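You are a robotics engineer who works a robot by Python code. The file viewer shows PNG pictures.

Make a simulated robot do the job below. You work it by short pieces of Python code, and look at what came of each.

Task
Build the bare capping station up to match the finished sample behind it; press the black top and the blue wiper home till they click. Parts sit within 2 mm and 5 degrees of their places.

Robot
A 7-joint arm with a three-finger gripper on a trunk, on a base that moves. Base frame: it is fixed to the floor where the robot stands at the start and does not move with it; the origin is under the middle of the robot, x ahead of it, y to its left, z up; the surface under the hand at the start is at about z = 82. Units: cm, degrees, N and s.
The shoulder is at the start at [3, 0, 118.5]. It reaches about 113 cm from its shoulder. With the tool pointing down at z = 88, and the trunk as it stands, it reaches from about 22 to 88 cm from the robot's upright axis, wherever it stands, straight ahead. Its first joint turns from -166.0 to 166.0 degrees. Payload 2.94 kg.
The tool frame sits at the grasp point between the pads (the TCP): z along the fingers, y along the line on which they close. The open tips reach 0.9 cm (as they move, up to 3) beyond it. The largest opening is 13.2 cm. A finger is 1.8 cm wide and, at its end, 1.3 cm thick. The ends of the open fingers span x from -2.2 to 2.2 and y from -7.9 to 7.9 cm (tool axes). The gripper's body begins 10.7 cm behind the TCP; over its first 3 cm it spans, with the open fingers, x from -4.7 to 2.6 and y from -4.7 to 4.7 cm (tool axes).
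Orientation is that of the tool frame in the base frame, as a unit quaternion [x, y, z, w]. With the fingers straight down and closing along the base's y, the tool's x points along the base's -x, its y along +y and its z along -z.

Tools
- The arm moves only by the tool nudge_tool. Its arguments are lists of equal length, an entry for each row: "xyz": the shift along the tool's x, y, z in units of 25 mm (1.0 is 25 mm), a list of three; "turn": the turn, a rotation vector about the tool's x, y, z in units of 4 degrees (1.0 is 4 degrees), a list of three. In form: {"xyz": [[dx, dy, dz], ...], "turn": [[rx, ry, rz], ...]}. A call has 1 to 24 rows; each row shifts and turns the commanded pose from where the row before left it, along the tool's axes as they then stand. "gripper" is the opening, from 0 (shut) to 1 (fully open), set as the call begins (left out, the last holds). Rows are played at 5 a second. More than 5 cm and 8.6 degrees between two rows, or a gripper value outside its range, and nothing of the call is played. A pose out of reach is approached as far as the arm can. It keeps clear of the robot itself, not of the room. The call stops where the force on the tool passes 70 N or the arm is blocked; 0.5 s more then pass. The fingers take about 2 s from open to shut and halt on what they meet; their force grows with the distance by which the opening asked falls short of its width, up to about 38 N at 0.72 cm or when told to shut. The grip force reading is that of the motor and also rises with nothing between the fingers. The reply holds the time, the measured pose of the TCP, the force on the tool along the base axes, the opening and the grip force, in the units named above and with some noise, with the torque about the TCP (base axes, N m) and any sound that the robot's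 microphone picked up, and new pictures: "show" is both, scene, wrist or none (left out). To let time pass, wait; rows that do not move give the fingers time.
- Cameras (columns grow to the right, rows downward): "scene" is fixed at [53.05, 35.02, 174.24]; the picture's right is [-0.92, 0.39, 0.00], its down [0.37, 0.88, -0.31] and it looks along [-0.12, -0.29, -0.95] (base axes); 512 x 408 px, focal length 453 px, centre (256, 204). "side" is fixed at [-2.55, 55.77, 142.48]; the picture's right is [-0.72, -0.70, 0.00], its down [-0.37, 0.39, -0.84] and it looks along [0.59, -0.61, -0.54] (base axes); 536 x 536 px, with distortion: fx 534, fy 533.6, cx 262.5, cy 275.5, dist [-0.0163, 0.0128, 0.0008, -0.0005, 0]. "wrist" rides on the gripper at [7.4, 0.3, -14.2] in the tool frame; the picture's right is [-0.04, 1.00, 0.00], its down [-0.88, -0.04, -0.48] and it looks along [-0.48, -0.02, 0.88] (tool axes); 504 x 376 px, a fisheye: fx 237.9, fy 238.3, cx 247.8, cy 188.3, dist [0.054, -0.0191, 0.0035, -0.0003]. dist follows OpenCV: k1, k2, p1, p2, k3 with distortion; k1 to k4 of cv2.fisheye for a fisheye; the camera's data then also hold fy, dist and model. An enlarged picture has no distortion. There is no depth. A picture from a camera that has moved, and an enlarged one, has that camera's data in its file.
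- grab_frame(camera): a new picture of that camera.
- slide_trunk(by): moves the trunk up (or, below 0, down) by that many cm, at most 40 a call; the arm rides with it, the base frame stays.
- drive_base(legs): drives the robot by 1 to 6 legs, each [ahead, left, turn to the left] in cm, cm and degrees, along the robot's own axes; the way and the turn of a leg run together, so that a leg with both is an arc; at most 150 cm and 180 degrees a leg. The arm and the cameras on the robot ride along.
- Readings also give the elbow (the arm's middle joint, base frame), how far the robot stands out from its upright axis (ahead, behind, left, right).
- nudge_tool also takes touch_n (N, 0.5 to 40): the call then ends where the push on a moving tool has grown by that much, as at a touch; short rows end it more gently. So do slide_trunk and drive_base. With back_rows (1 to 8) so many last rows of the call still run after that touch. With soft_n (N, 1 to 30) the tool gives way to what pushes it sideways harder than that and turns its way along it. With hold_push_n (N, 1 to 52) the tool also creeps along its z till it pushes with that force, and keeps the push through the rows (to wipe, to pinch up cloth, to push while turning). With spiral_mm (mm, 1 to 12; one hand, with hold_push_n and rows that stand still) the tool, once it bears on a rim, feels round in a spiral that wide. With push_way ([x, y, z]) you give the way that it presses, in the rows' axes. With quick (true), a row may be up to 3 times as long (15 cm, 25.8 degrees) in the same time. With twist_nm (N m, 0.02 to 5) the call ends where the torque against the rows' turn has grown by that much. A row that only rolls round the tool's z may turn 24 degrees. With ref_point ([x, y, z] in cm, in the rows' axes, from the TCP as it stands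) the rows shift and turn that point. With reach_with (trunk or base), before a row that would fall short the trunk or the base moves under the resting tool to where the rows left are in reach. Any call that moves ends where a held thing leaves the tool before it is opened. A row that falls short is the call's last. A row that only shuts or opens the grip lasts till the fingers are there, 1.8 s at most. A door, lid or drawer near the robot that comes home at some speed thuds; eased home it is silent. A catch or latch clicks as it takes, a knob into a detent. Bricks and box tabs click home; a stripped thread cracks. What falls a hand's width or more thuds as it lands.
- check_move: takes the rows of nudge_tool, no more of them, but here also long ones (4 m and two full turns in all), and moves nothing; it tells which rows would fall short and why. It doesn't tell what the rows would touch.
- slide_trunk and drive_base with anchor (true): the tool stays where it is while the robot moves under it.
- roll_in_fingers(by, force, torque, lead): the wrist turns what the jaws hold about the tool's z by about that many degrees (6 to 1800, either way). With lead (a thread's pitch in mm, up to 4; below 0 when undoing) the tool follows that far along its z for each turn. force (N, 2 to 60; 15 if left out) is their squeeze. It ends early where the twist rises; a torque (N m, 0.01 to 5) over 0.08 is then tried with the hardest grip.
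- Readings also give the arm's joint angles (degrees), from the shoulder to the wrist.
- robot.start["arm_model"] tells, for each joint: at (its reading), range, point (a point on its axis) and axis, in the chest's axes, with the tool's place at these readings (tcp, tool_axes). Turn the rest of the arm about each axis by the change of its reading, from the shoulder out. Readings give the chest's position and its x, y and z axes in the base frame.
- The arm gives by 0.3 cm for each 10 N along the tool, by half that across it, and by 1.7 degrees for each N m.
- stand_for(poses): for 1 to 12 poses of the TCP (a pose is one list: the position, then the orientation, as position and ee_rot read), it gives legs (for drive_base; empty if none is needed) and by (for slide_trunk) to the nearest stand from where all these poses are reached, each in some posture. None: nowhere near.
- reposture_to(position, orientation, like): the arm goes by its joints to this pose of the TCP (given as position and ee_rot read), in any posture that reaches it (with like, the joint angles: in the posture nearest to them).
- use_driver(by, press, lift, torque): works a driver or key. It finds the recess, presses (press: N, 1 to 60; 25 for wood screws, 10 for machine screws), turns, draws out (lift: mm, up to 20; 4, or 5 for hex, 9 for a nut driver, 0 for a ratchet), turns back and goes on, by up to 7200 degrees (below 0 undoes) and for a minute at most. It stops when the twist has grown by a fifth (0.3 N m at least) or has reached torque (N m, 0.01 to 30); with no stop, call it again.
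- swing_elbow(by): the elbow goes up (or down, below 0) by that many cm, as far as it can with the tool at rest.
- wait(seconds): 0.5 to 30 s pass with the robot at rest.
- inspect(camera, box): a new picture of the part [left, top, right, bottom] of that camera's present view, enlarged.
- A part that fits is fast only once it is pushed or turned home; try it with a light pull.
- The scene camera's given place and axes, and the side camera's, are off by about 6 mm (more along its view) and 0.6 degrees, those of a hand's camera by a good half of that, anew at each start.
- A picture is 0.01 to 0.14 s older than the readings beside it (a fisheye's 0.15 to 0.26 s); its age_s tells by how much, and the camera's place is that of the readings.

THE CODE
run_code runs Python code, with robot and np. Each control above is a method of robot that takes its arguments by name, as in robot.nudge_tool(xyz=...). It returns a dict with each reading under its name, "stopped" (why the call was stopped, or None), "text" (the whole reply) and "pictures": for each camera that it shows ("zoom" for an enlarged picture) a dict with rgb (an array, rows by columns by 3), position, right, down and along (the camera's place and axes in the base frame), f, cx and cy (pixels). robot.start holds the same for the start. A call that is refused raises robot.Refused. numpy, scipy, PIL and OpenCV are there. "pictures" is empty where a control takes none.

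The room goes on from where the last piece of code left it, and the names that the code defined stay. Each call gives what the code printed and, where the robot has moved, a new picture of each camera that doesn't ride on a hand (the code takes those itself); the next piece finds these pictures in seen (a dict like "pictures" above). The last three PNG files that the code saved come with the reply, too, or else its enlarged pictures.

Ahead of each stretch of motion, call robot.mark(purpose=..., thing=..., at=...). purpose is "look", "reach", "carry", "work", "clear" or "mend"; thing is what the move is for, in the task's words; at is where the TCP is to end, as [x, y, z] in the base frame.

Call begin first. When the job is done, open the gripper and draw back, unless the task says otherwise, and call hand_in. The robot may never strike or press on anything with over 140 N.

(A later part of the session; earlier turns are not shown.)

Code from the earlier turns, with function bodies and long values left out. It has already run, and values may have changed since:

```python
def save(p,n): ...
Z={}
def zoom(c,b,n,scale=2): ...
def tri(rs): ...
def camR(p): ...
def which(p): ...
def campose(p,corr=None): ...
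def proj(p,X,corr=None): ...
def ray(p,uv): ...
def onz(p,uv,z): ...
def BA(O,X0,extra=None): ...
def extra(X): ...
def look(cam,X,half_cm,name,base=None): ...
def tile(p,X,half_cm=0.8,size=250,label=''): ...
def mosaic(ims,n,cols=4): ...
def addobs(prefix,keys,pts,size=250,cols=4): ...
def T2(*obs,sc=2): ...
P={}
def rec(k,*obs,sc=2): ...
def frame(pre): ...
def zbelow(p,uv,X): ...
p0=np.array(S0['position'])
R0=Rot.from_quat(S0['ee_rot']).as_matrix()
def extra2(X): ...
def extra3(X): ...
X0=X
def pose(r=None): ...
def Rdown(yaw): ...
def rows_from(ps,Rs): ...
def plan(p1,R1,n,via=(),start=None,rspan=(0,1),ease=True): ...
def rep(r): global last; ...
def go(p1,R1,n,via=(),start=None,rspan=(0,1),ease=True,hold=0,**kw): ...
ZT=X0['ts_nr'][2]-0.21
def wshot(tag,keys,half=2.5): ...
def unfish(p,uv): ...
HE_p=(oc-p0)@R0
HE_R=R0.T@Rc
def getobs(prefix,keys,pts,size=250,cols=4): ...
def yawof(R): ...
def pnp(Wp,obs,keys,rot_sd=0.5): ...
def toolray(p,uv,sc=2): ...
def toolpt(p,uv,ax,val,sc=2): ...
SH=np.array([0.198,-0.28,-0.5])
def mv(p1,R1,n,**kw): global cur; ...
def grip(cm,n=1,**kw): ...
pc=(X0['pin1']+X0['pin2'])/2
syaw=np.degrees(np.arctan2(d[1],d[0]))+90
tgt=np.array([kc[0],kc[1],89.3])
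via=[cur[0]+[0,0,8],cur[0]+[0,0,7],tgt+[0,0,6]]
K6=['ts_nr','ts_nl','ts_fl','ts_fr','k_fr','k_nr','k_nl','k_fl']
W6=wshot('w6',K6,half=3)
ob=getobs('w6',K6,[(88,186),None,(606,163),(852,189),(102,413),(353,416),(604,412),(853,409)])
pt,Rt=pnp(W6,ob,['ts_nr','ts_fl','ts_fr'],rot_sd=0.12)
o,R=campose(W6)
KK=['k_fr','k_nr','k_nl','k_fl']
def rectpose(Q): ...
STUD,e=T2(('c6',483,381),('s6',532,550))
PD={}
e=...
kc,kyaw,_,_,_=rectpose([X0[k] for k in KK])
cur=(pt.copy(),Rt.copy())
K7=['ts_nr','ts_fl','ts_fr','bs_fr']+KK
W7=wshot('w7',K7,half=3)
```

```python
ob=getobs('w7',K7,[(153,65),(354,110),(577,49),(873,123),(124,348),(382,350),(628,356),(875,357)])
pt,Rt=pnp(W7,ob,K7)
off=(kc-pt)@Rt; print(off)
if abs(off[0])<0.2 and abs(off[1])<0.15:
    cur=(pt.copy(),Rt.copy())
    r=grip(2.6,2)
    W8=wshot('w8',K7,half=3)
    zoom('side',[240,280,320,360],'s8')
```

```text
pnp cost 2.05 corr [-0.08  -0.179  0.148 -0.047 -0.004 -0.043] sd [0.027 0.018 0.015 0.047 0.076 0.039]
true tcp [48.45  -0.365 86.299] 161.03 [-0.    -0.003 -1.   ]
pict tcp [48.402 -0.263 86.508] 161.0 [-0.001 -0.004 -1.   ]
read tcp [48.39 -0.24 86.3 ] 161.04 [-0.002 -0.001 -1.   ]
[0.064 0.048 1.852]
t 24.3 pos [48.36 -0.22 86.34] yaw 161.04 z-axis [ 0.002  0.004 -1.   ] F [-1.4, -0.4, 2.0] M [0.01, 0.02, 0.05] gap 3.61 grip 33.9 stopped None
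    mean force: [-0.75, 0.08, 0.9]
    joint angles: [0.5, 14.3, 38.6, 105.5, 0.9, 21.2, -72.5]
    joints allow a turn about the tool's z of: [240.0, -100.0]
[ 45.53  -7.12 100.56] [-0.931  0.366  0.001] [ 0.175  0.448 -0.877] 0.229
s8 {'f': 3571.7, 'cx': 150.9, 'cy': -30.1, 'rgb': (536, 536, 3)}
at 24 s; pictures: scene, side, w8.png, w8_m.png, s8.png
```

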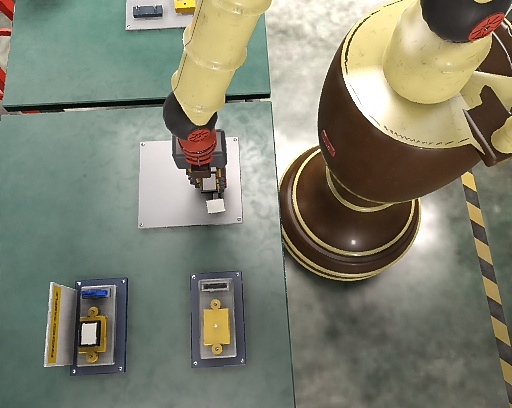

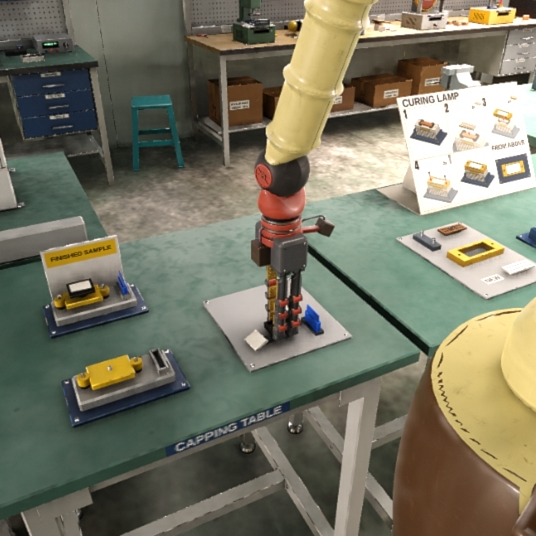

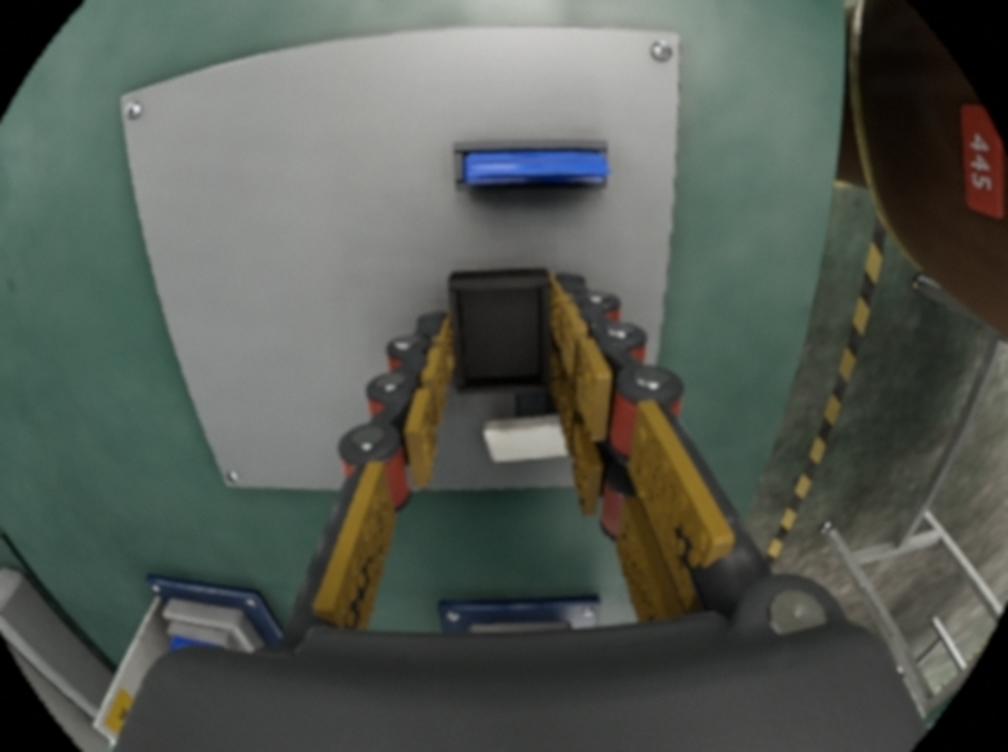

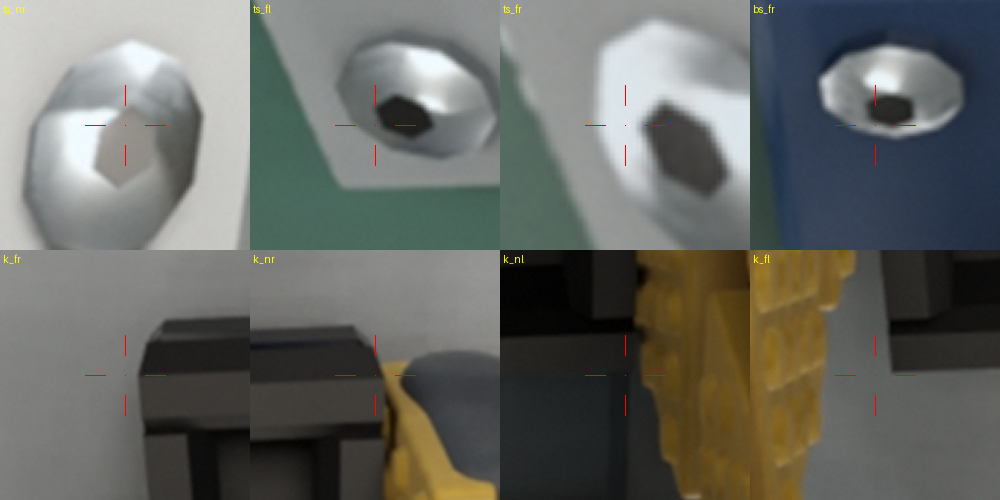

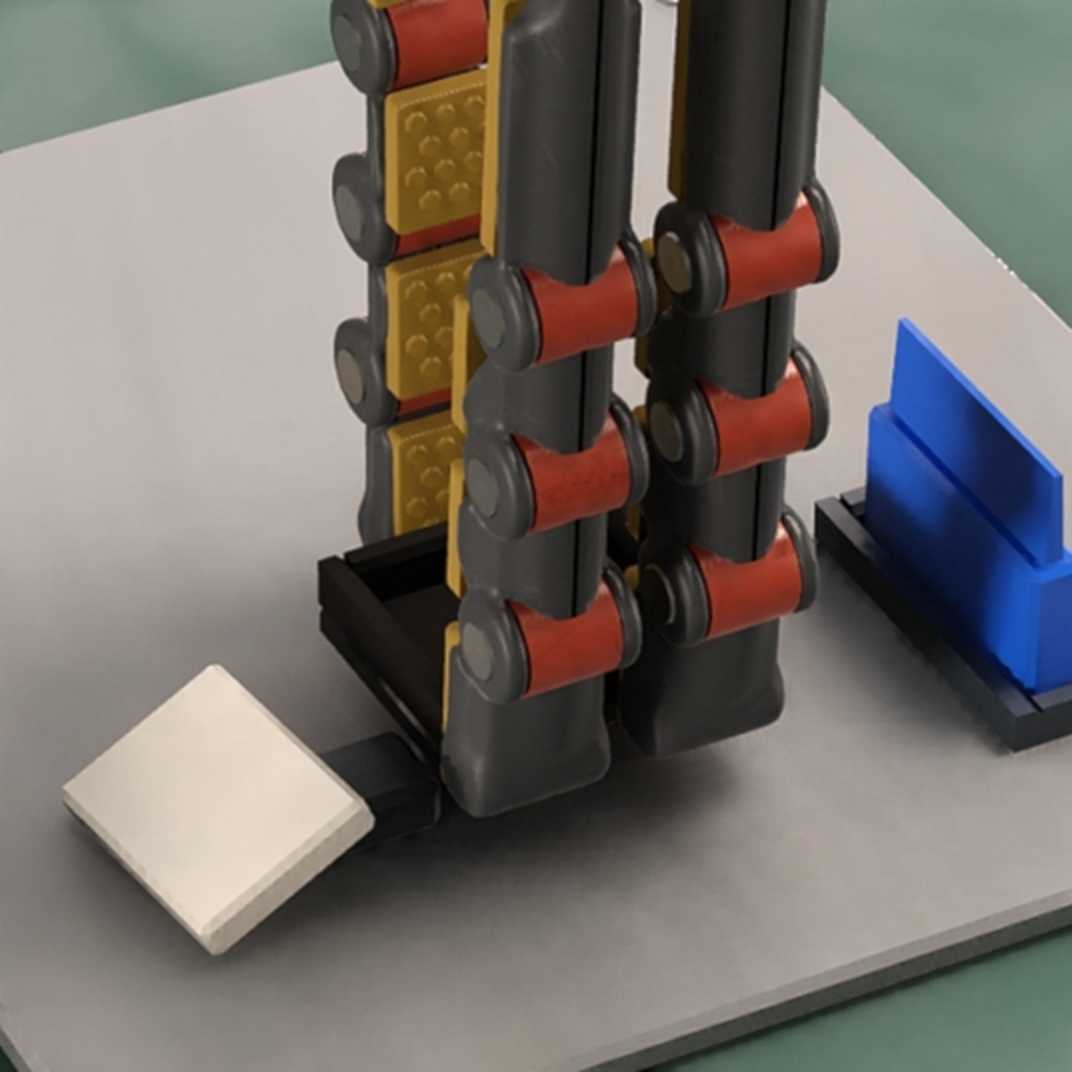

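```python
ob=getobs('w8',K7,[(125,146),(404,116),(685,149),(890,110),(139,377),(384,377),None,(892,372)])
pt,Rt=pnp(W8,ob,K7[:4])
o,R=campose(W8); HK={}
for k in['k_fr','k_nr','k_fl']:
    d=R@ob[k]; HK[k]=(o+d*(ZT+1.9-o[2])/d[2]-pt)@Rt
HK['k_nl']=HK['k_nr']+HK['k_fl']-HK['k_fr']; hk=np.mean(list(HK.values()),0); print(HK,hk)
cur=((pt+cur[0])/2,Rdown(161.0))
R1=Rdown(syaw); tgt=STUD+[0,0,0.7+1.9]-R1@hk
robot.mark(purpose='carry',thing='black top',at=(tgt-[0,0,1.3]).tolist())
via=[cur[0]+[0,0,8],cur[0]+[0,0,8],tgt+[0,0,5]]
r=mv(tgt,R1,17,via=via,hold=2)
for k in HK: X0[k]=cur[0]+cur[1]@HK[k]
K9=['bs_nr','bs_fr','ss_nr','ss_nl']+KK+['pin1','bs_fl']
W9=wshot('w9',K9,half=3)
zoom('side',[75,325,140,390],'s9')
```

```text
pnp cost 0.09 corr [-0.156 -0.137  0.007  0.016  0.012 -0.024] sd [0.051 0.035 0.019 0.065 0.125 0.063]
true tcp [48.401 -0.271 86.348] 161.08 [ 0.001  0.004 -1.   ]
pict tcp [48.303 -0.103 86.421] 161.06 [ 0.001  0.005 -1.   ]
read tcp [48.36 -0.22 86.34] 161.04 [ 0.002  0.004 -1.   ]
{'k_fr': array([ 2.421, -1.796,  1.888]), 'k_nr': array([2.428, 1.757, 1.89 ]), 'k_fl': array([-2.136, -1.804,  1.909]), 'k_nl': array([-2.129,  1.749,  1.911])} [ 0.146 -0.023  1.9  ]
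t 28.4 pos [57.65 27.98 91.51] yaw 160.46 z-axis [ 0.003 -0.    -1.   ] F [-0.8, -0.3, 0.1] M [0.03, 0.01, -0.02] gap 3.61 grip 34.8 stopped None
    mean force: [-0.01, 0.22, -0.09]
    joint angles: [-27.1, 27.0, 28.2, 84.7, 0.1, 39.6, -43.5]
    joints allow a turn about the tool's z of: [210.0, -130.0]
aim [57.685 28.031 91.467] 160.45 read-aim [-0.035 -0.051  0.043]
[ 54.91  21.14 105.9 ] [-0.927  0.375 -0.001] [ 0.181  0.443 -0.878] 0.212
s9 {'f': 4386.2, 'cx': 1542.3, 'cy': -406.7, 'rgb': (536, 536, 3)}
at 28 s; pictures: scene, side, w9.png, w9_m.png, s9.png
```

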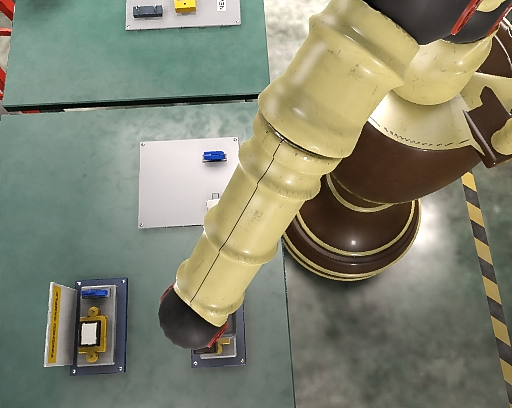

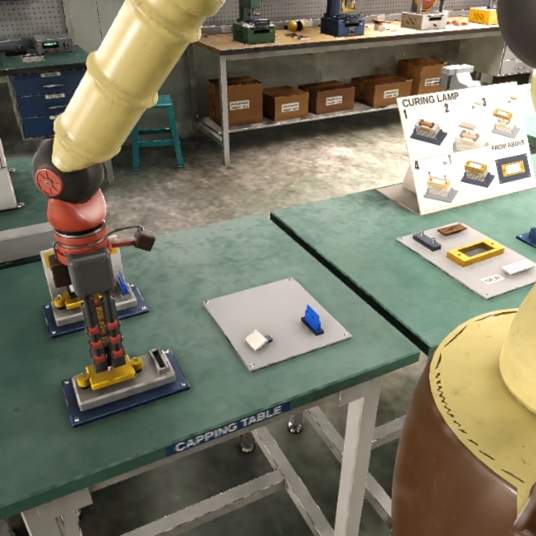

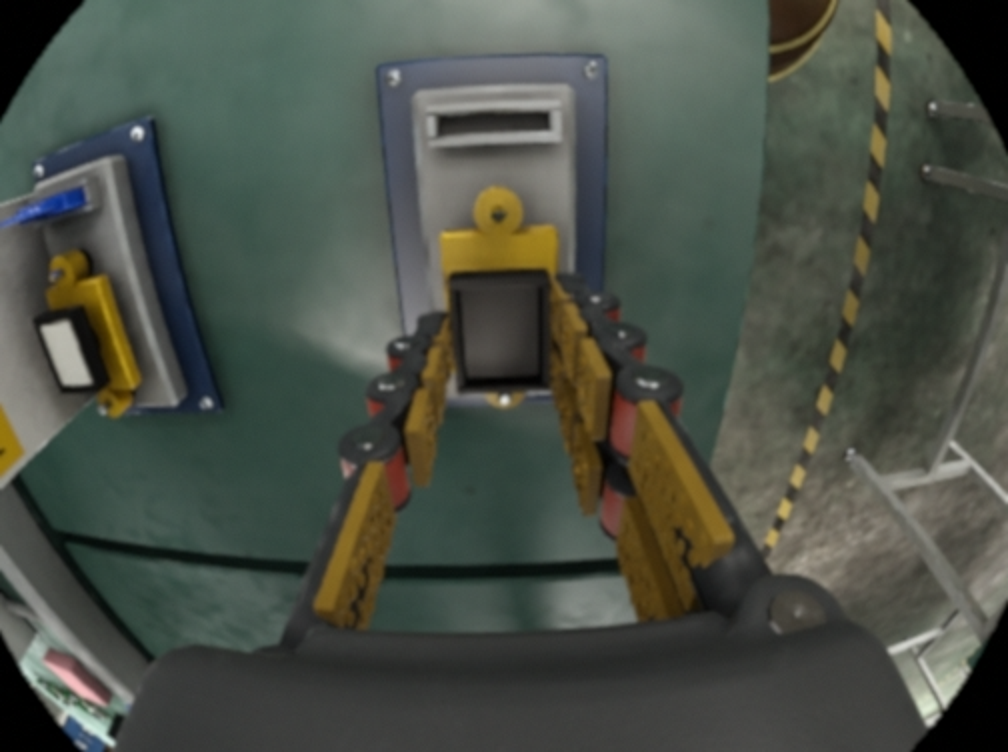

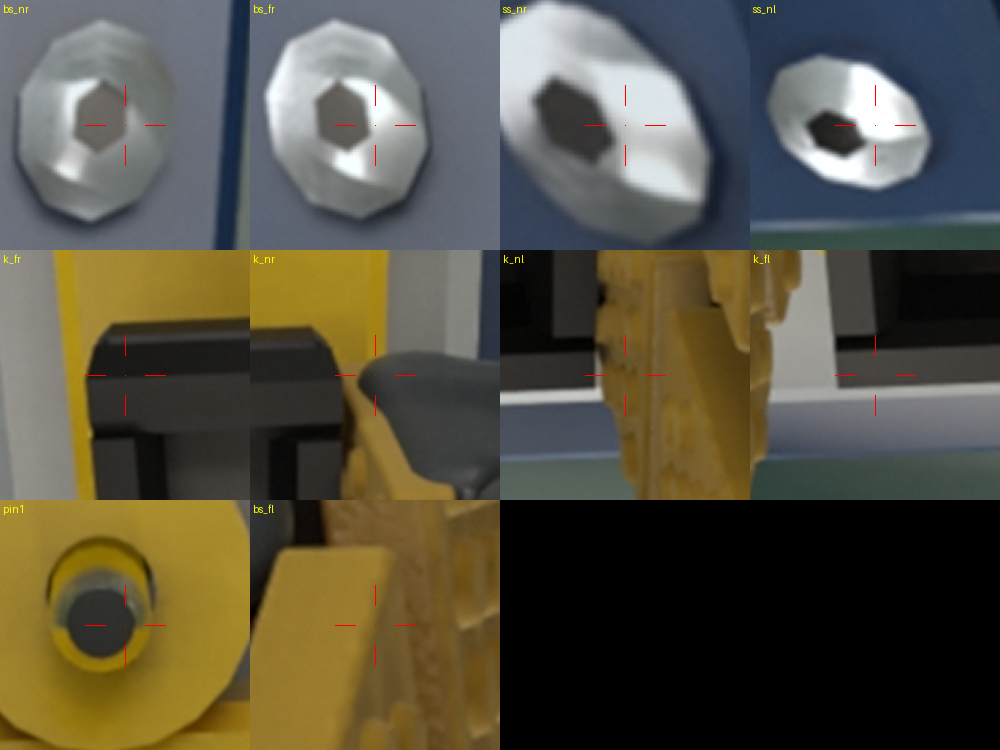

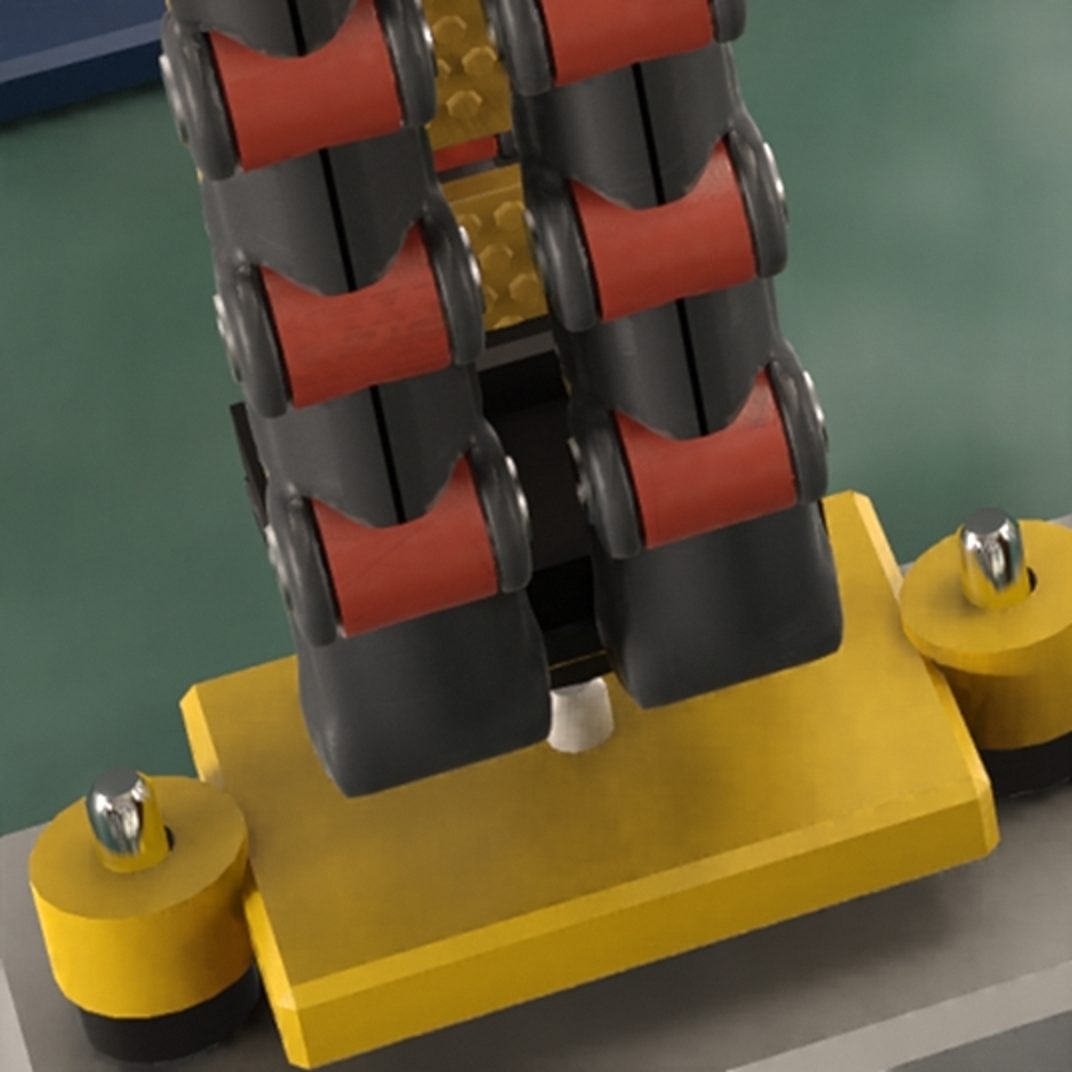

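```python
ob=getobs('w9',K9,[(101,116),(343,116),(574,121),(837,134),(86,379),(343,378),None,(837,388),(101,622),None])
pt,Rt=pnp(W9,ob,K9[:4]+['pin1'])
o,R=campose(W9)
for k in['k_fr','k_nr','k_fl']:
    d=HE_R@ob[k]; print(k,HE_p+d*(HK[k][2]-HE_p[2])/d[2]-HK[k])
X,e=tri([(o,R@ob['k_fl']),ray(Z['s9'],(229/2,405/2))]); print(X,e,(X-pt)@Rt)
print('boss - stud',pt+Rt@(hk+[0,0,1.9])-STUD)
```

```text
pnp cost 0.25 corr [ 0.001 -0.119  0.12   0.14  -0.054 -0.015] sd [0.046 0.036 0.037 0.093 0.104 0.063]
true tcp [57.752 28.009 91.564] 160.47 [ 0.002 -0.001 -1.   ]
pict tcp [57.769 28.089 91.745] 160.48 [ 0.002  0.002 -1.   ]
read tcp [57.65 27.98 91.51] 160.46 [ 0.003 -0.    -1.   ]
k_fr [ 0.006  0.002 -0.   ]
k_nr [ 0.005  0.002 -0.   ]
k_fl [ 0.002 -0.007  0.   ]
[60.168 29.396 89.705] [np.float64(0.0066781110723177104), np.float64(0.006678111072332595)] [-2.115 -1.809  1.864]
boss - stud [ 0.076 -0.024  0.797]
at 28 s; pictures: none, as the robot has not moved
```

```python
cur=(pt.copy(),Rt.copy())
tgt=pt+[-0.07,0.025,-1.45]
r=mv(tgt,Rt,7,via=[pt+[-0.07,0.025,-0.1]]*2,ease=False,hold=2,touch_n=6)
for k in HK: X0[k]=cur[0]+cur[1]@HK[k]
K9=['bs_nr','bs_fr','ss_nr','ss_nl','k_fr','k_nr','pin1','k_fl']
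W10=wshot('w10',K9,half=3)
zoom('side',[75,325,140,390],'s10')
```

```text
t 30.7 pos [57.65 28.07 90.22] yaw 160.62 z-axis [-0.003  0.005 -1.   ] F [-2.5, 0.2, -0.2] M [0.05, 0.01, 0.03] gap 3.61 grip 34.3 stopped stopped in row 9: the force on the tool changed by as much as was asked; the commanded pose now lies on the row's line, as far along as the tool got
    mean force: [-2.8, 1.04, 3.67]
    joint angles: [-27.0, 28.3, 28.6, 84.2, 0.6, 38.6, -43.9]
    joints allow a turn about the tool's z of: [210.0, -120.0]
    heard: snap
    stopped in row 9: the force on the tool changed by as much as was asked; the commanded pose now lies on the row's line, as far along as the tool got
aim [57.682 28.034 90.114] 160.47 read-aim [-0.032  0.036  0.106]
[ 54.78  21.18 104.47] [-0.927  0.376  0.004] [ 0.177  0.445 -0.878] 0.234
s10 {'f': 4386.2, 'cx': 1542.3, 'cy': -406.7, 'rgb': (536, 536, 3)}
at 31 s; pictures: scene, side, w10.png, w10_m.png, s10.png
```

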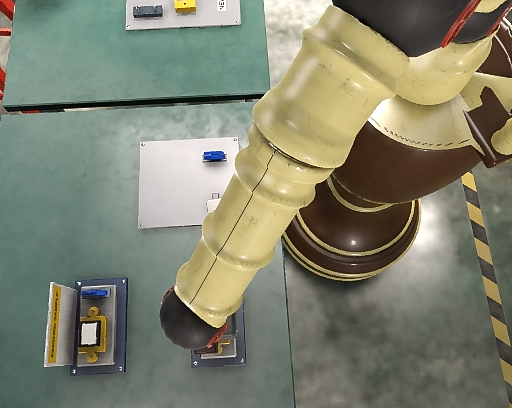

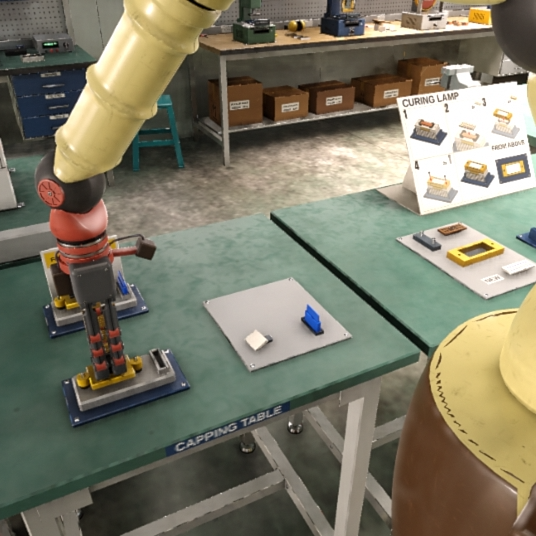

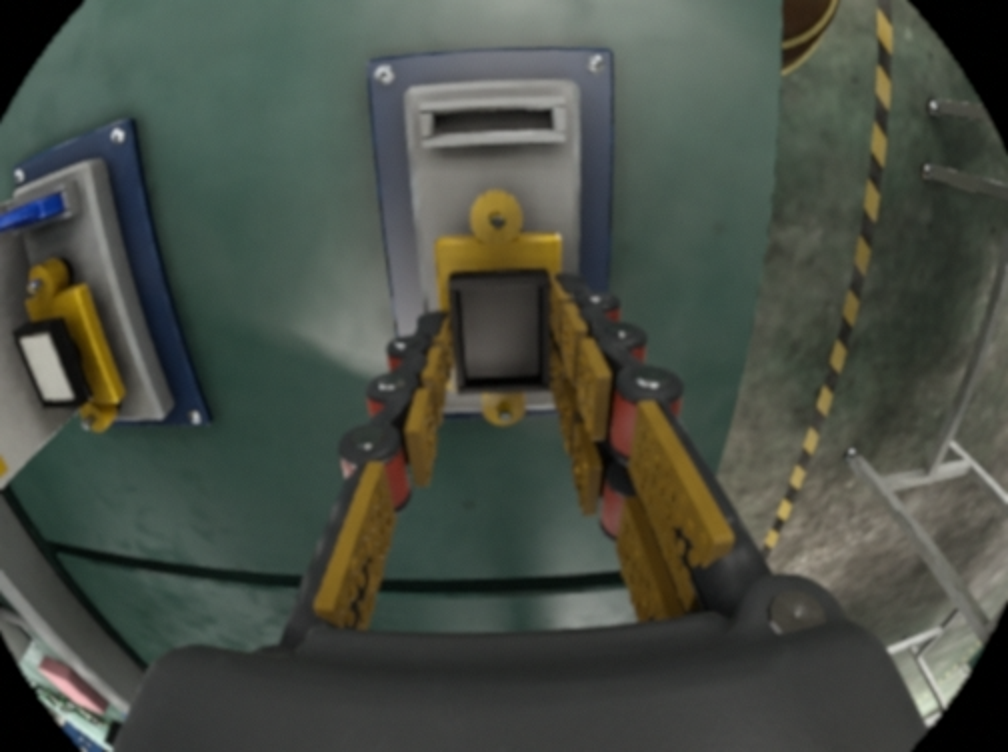

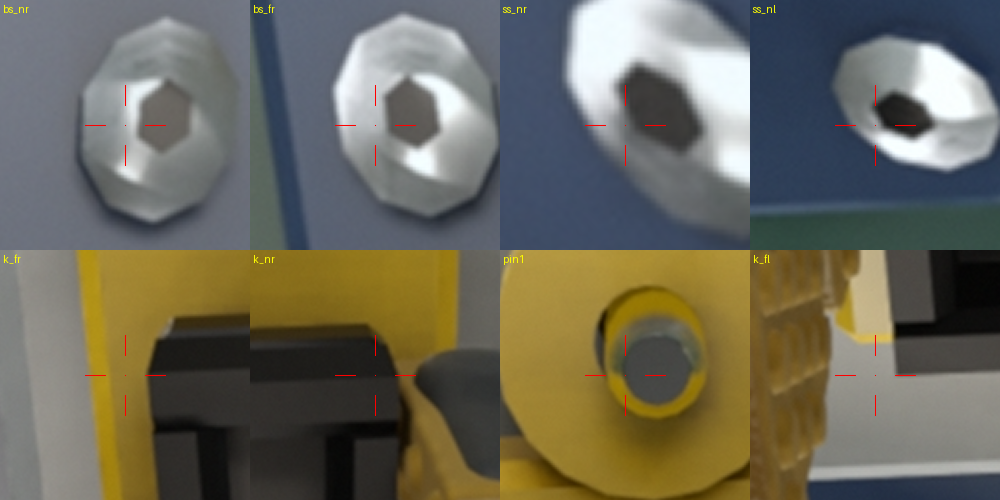

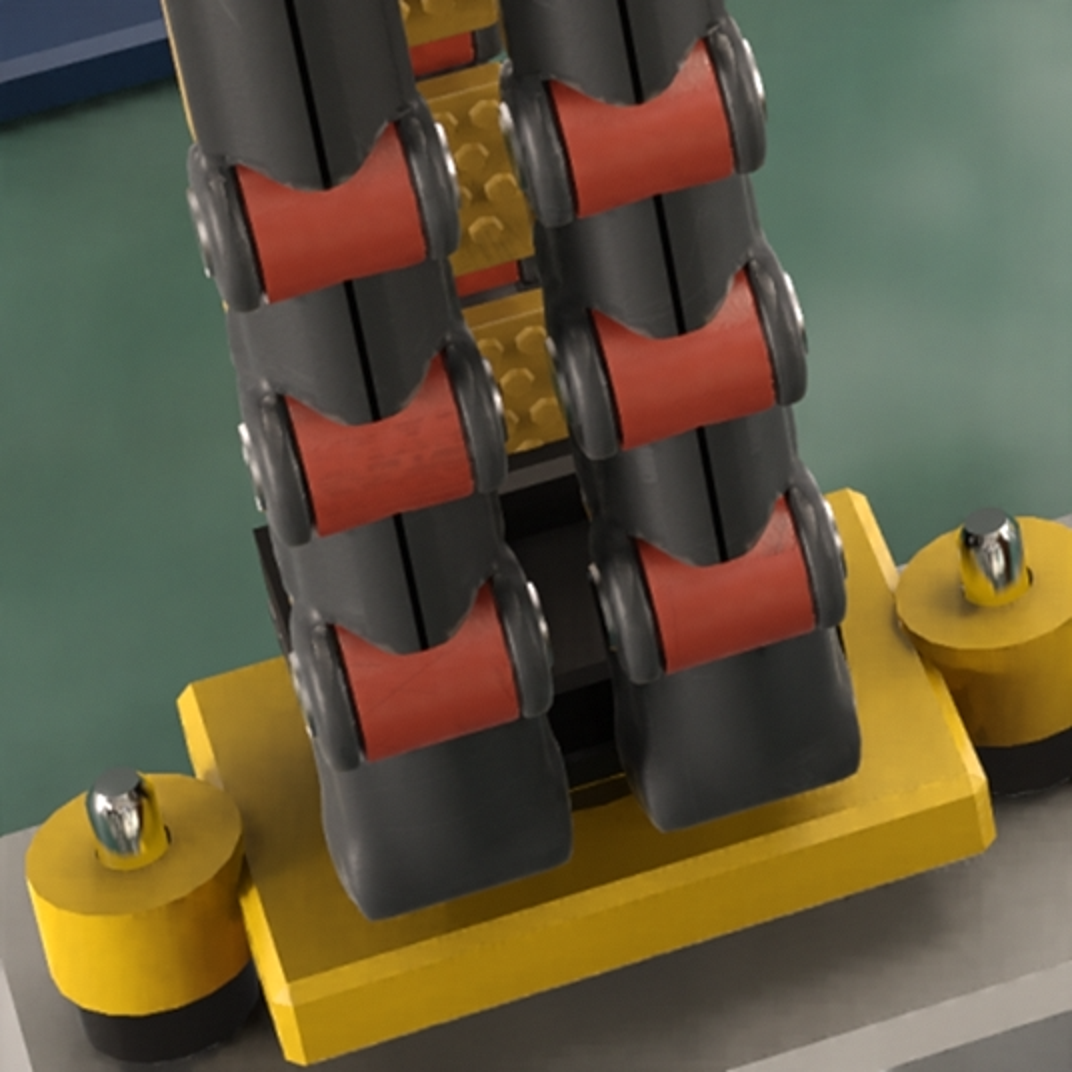

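```python
ob=getobs('w10',K9,[(165,117),(413,112),(661,109),(904,116),(148,373),(400,376),(657,369),(896,375)])
pt,Rt=pnp(W10,ob,K9[:4]+['pin1'])
o,R=campose(W10)
X,e=tri([(o,R@ob['k_fl']),ray(Z['s10'],(253/2,529/2))]); print(X,e,(X-pt)@Rt,'sample z',P['sk_fl'][2]+SH[2])
robot.mark(purpose='work',thing='black top',at=pt.tolist())
def dz(cm,n,hold=2,**kw): return rep(robot.nudge_tool(xyz=[[0,0,cm/2.5/n]]*n+[[0,0,0]]*hold,turn=[[0,0,0]]*(n+hold),**kw))
r=dz(0.5,3)
r=dz(-0.8,3)
zoom('side',[75,325,140,390],'s11')
```

```text
pnp cost 0.59 corr [-0.212 -0.112  0.131  0.072  0.028 -0.035] sd [0.042 0.033 0.035 0.092 0.1   0.061]
true tcp [57.748 28.032 90.138] 160.46 [-0.003  0.003 -1.   ]
pict tcp [57.579 28.158 90.317] 160.42 [-0.002  0.004 -1.   ]
read tcp [57.65 28.07 90.22] 160.62 [-0.003  0.005 -1.   ]
[60.158 29.44  88.255] [np.float64(0.007863096763915963), np.float64(0.007863096763906022)] [-2.129 -1.808  1.88 ] sample z 88.25157791563728
t 31.7 pos [57.63 28.07 90.22] yaw 160.46 z-axis [ 0.     0.003 -1.   ] F [-3.0, -1.9, 10.9] M [-0.06, 0.06, 0.01] gap 3.61 grip 34.0 stopped None
    mean force: [-2.3, -1.51, 10.59]
    joint angles: [-27.1, 28.5, 28.6, 83.9, 0.3, 38.6, -43.6]
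    joints allow a turn about the tool's z of: [210.0, -120.0]
t 32.8 pos [57.58 28.14 90.45] yaw 160.46 z-axis [-0.001  0.004 -1.   ] F [-0.7, 0.1, -0.6] M [-0.02, 0.0, 0.04] gap 3.61 grip 34.1 stopped None
    mean force: [-0.38, -0.22, -0.76]
    joint angles: [-27.2, 28.0, 28.6, 84.3, 0.3, 38.8, -43.6]
    joints allow a turn about the tool's z of: [210.0, -120.0]
s11 {'f': 4386.2, 'cx': 1542.3, 'cy': -406.7, 'rgb': (536, 536, 3)}
at 33 s; pictures: scene, side, s11.png
```

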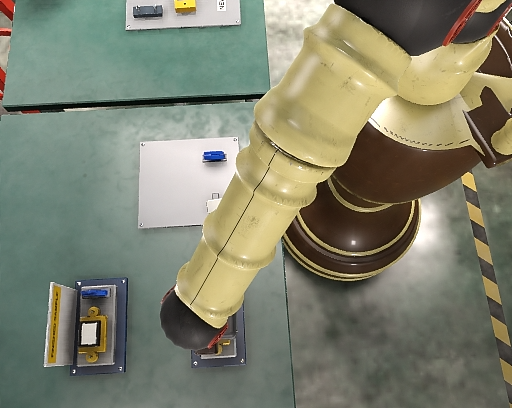

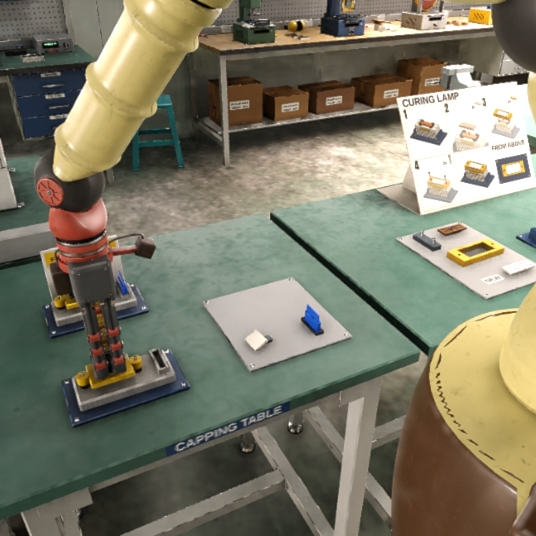

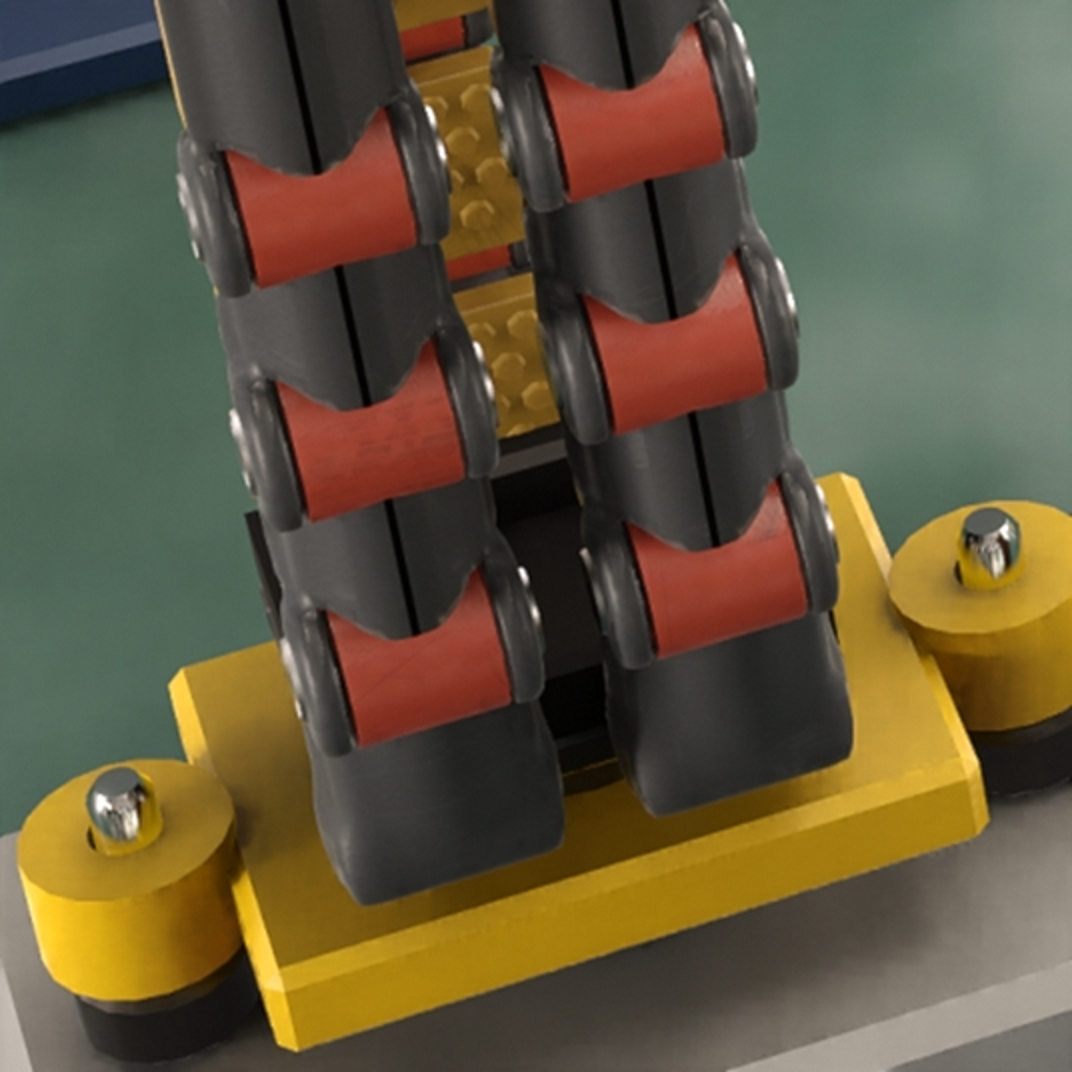

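```python
r=dz(0.3,2,hold=1)
for k,uv,x in [('a3',(215,392),1.072),('a2',(167,467),1.07),('a1',(103,577),1.08),('b3',(750,297),2.32),('b2',(811,358),2.335),('b1',(902,450),2.328)]:
    q=toolpt(Z['w1_f'],uv,0,x); print(k,q,q-(X0[k]-p0)@R0)
zoom('wrist',[160,125,350,245],'w12_f')
zoom('side',[241,318,283,360],'s_pad3'); 
```

```text
t 33.5 pos [57.65 28.13 90.09] yaw 160.62 z-axis [-0.002  0.006 -1.   ] F [-1.3, 0.6, 0.6] M [0.03, 0.03, 0.0] gap 3.61 grip 34.2 stopped None
    joint angles: [-27.0, 28.2, 28.7, 84.1, 0.5, 38.6, -43.9]
    joints allow a turn about the tool's z of: [210.0, -120.0]
a3 [ 1.072 -4.5   -0.107] [-0.     3.385  1.959]
a2 [ 1.07  -4.566 -2.66 ] [0.001 3.386 1.995]
a1 [ 1.08  -4.548 -5.295] [0.    3.442 1.986]
b3 [ 2.32   4.404 -0.02 ] [ 0.001 -3.491  2.057]
b2 [ 2.335  4.493 -2.612] [-0.    -3.451  2.034]
b1 [ 2.328  4.595 -5.222] [-0.    -3.408  2.039]
w12_f {'f': 589.0, 'cx': 230.7, 'cy': 261.0, 'rgb': (504, 504, 3)}
s_pad3 {'f': 6804.6, 'cx': 274.3, 'cy': -541.9, 'rgb': (536, 536, 3)}
at 34 s; pictures: scene, side, w12_f.png, s_pad3.png
```

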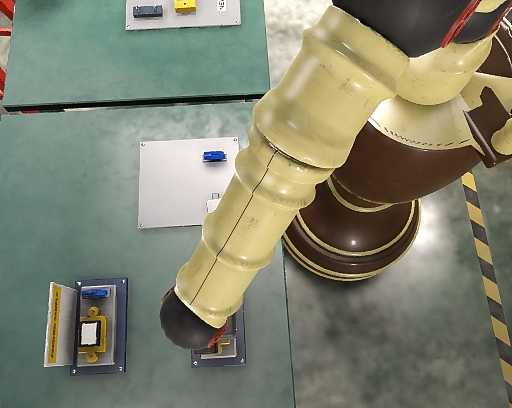

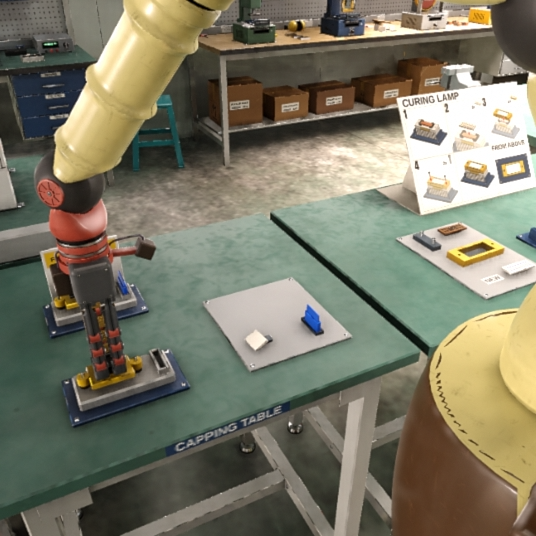

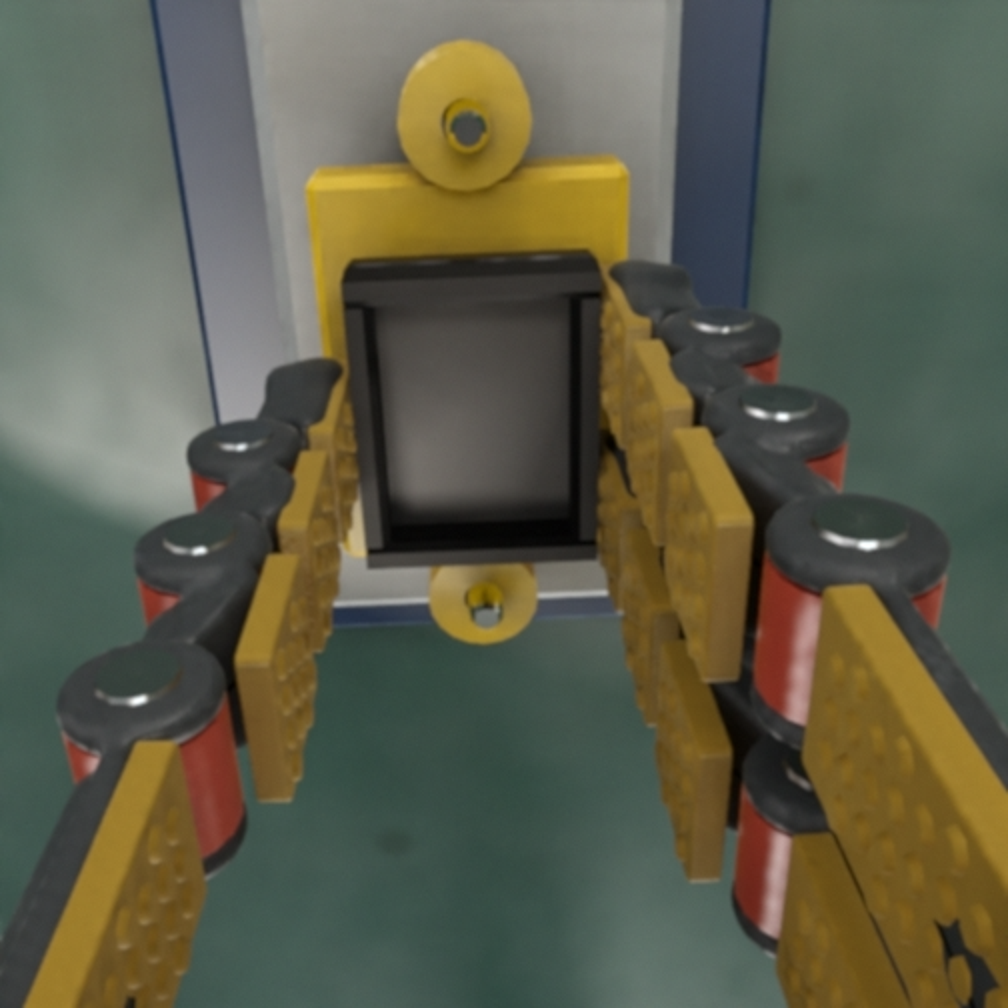

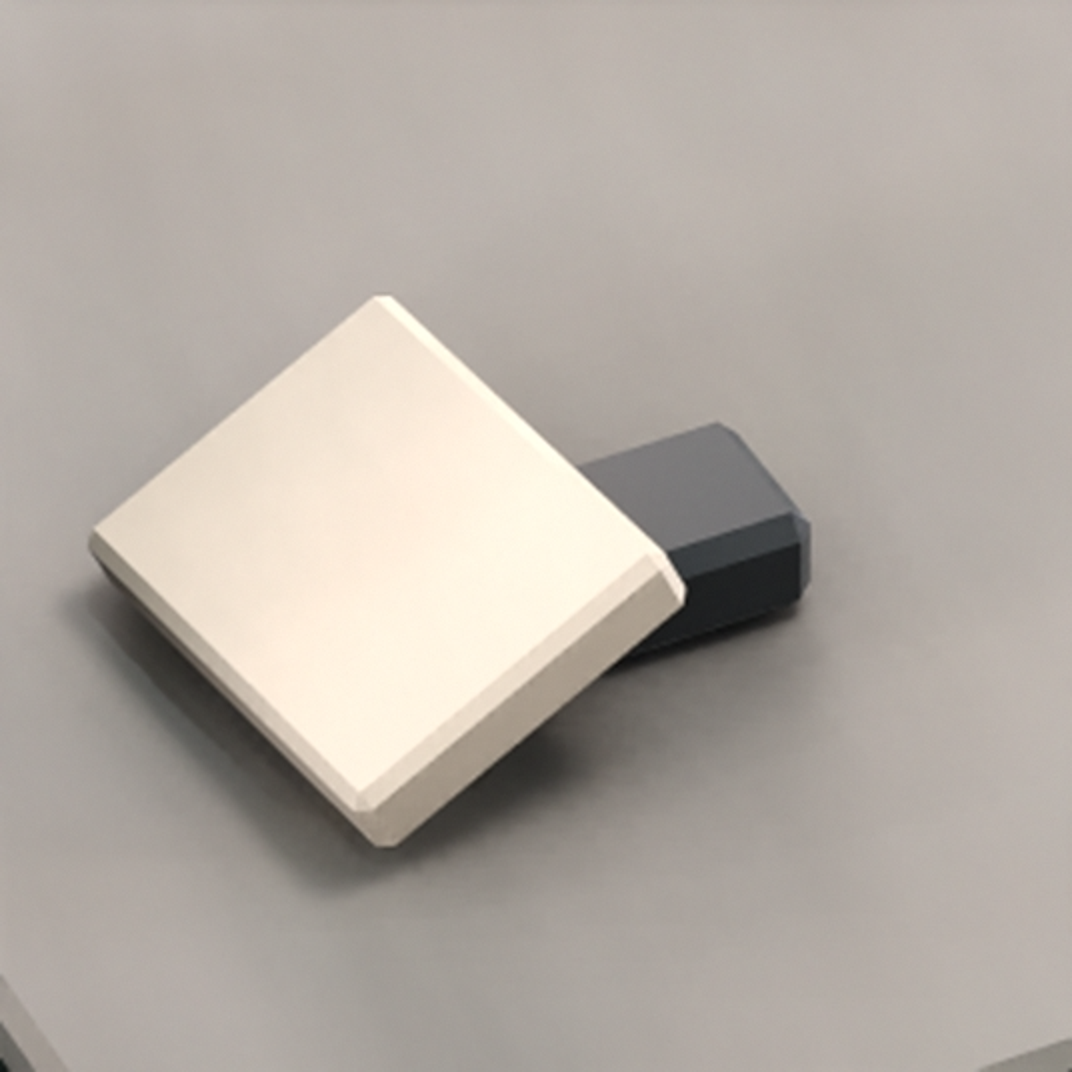

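```python
for k,uv,x in [('a3',(241,432),1.072),('a2',(198,531),1.07),('a1',(137,673),1.08),('b3',(722,317),2.32),('b2',(778,399),2.335),('b1',(861,519),2.328)]:
    q=toolpt(Z['w12_f'],uv,0,x); print(k,q,q-(X0[k]-p0)@R0)
print([proj(Z['s_pad3'],PD[k])*2 for k in PD])
PC=np.mean(list(PD.values()),0)
ey=PD['nu']+PD['nd']-PD['fu']-PD['fd']; ex=PD['nu']+PD['fu']-PD['nd']-PD['fd']; print(np.linalg.norm(ex)/2,np.linalg.norm(ey)/2)
ey/=np.linalg.norm(ey); ex-=ey*(ex@ey); ex/=np.linalg.norm(ex); RP=np.stack([ex,ey,np.cross(ex,ey)],1); print(PC,RP)
print('pad lowest',[ (PC+RP@[-1.26,y,0.6])[2]-ZT for y in(-1.76,1.76)])
TIP=2.97
PG=PC+RP@[0.35,0,0.36-TIP]
for x,y in[(-2.2,1.85),(-2.2,3.0),(-0.9,-1.85),(-0.9,-4.2)]: print('tip clear',(PG+RP@[x,y,3.0])[2]-ZT)
cur=(np.array([57.70,28.06,90.12]),Rdown(160.47))
hov=PG-RP[:,2]*2.5
via=[cur[0]+[0,0,7],cur[0]+[0,0,7],hov+[0,-1,8]]
xyz,turn,ps=plan(hov,RP,16,via=via,start=cur,rspan=(0.2,0.95)); print(ps); print(robot.check_move(xyz=xyz,turn=turn)['text'])
```

```text
a3 [ 1.072 -3.049  0.087] [-0.     4.837  2.153]
a2 [ 1.07  -3.105 -2.519] [0.001 4.847 2.136]
a1 [ 1.08  -3.149 -5.145] [0.    4.84  2.136]
b3 [2.32  3.049 0.145] [ 0.001 -4.846  2.222]
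b2 [ 2.335  3.099 -2.494] [-0.    -4.845  2.152]
b1 [ 2.328  3.173 -5.083] [-0.    -4.83   2.178]
[array([379.645, 299.576]), array([649.966, 554.228]), array([362.982, 795.526]), array([ 97.667, 529.363])]
2.5027404543436416 3.49859732984049
[49.072  5.012 83.697] [[-0.207 -0.969 -0.135]
 [-0.892  0.244 -0.38 ]
 [ 0.401  0.042 -0.915]]
pad lowest [np.float64(0.021629005817359825), np.float64(0.16794994221895365)]
tip clear 0.12730007172677915
tip clear 0.17510378674434435
tip clear 0.49475729252499434
tip clear 0.3970714400977897
[[57.7   28.06  90.12 ]
 [57.7   28.06  90.409]
 [57.697 28.053 91.265]
 [57.665 27.961 92.651]
 [57.444 27.345 94.382]
 [56.802 25.56  95.578]
 [55.932 23.148 95.984]
 [54.971 20.496 95.959]
 [53.973 17.754 95.65 ]
 [52.98  15.046 95.112]
 [52.036 12.495 94.362]
 [51.186 10.233 93.402]
 [50.484  8.409 92.235]
 [49.993  7.195 90.91 ]
 [49.753  6.678 89.651]
 [49.693  6.616 88.801]
 [49.689  6.641 88.513]]
every row is in reach
at 34 s; pictures: scene, side
```

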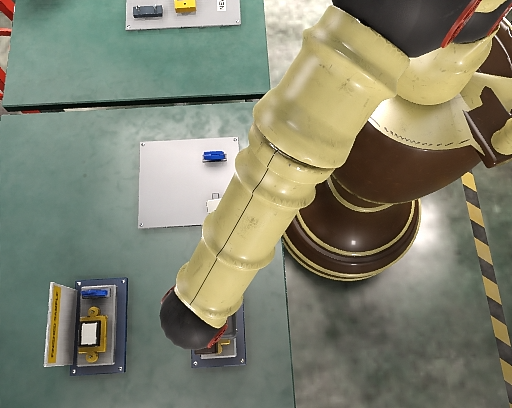

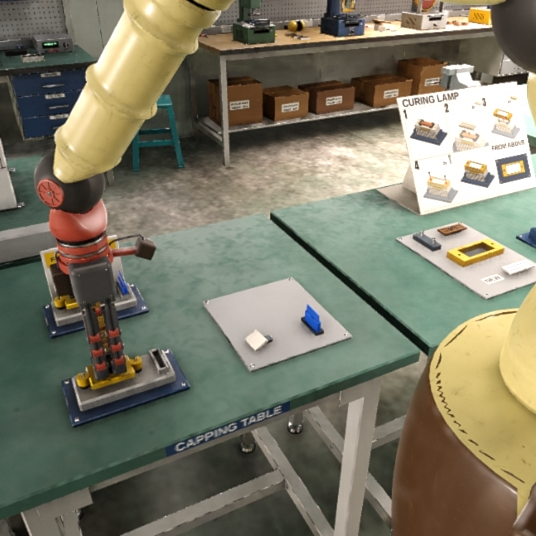

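```python
TIP=3.02
PG=PC+RP@[0.38,0,0.35-TIP]; hov=PG-RP[:,2]*1.6
robot.mark(purpose='clear',thing='black top',at=cur[0].tolist())
r=grip(5.1,1)
robot.mark(purpose='reach',thing='white pad',at=PG.tolist())
via=[cur[0]+[0,0,7],cur[0]+[0,0,7],hov+[0.5,1.5,8]]
r=mv(hov,RP,17,via=via,rspan=(0.2,0.92),hold=2)
for k in PD: X0['p_'+k]=PD[k]
K13=['ts_nr','ts_fl','ts_fr','ts_nl','p_fu','p_nu','p_nd','p_fd']
W13=wshot('w13',K13,half=3)
zoom('side',[225,300,295,370],'s13')
```

```text
t 34.5 pos [57.61 28.11 90.11] yaw 160.62 z-axis [-0.002  0.006 -1.   ] F [-0.9, 0.9, 0.0] M [0.0, 0.01, 0.0] gap 5.1 grip 0.1 stopped None
    mean force: [-0.65, 0.2, 0.34]
    joint angles: [-27.1, 28.2, 28.7, 84.2, 0.5, 38.6, -43.8]
    joints allow a turn about the tool's z of: [210.0, -120.0]
t 38.3 pos [49.45  6.31 87.72] yaw 165.94 z-axis [-0.136 -0.374 -0.917] F [-0.5, 0.2, 0.2] M [0.0, -0.02, -0.01] gap 5.1 grip 0.2 stopped None
    mean force: [0.39, -0.14, -0.18]
    joint angles: [-18.0, 22.7, 34.8, 95.6, -26.3, 44.8, -36.7]
    joints allow a turn about the tool's z of: [210.0, -130.0]
aim [49.569  6.295 87.757] 165.87 read-aim [-0.119  0.015 -0.037]
[ 49.39   5.3  103.84] [-0.96  0.28  0.03] [-0.004  0.091 -0.996] 0.217
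s13 {'f': 4084.4, 'cx': 287.0, 'cy': -187.7, 'rgb': (536, 536, 3)}
at 38 s; pictures: scene, side, w13.png, w13_m.png, s13.png
```

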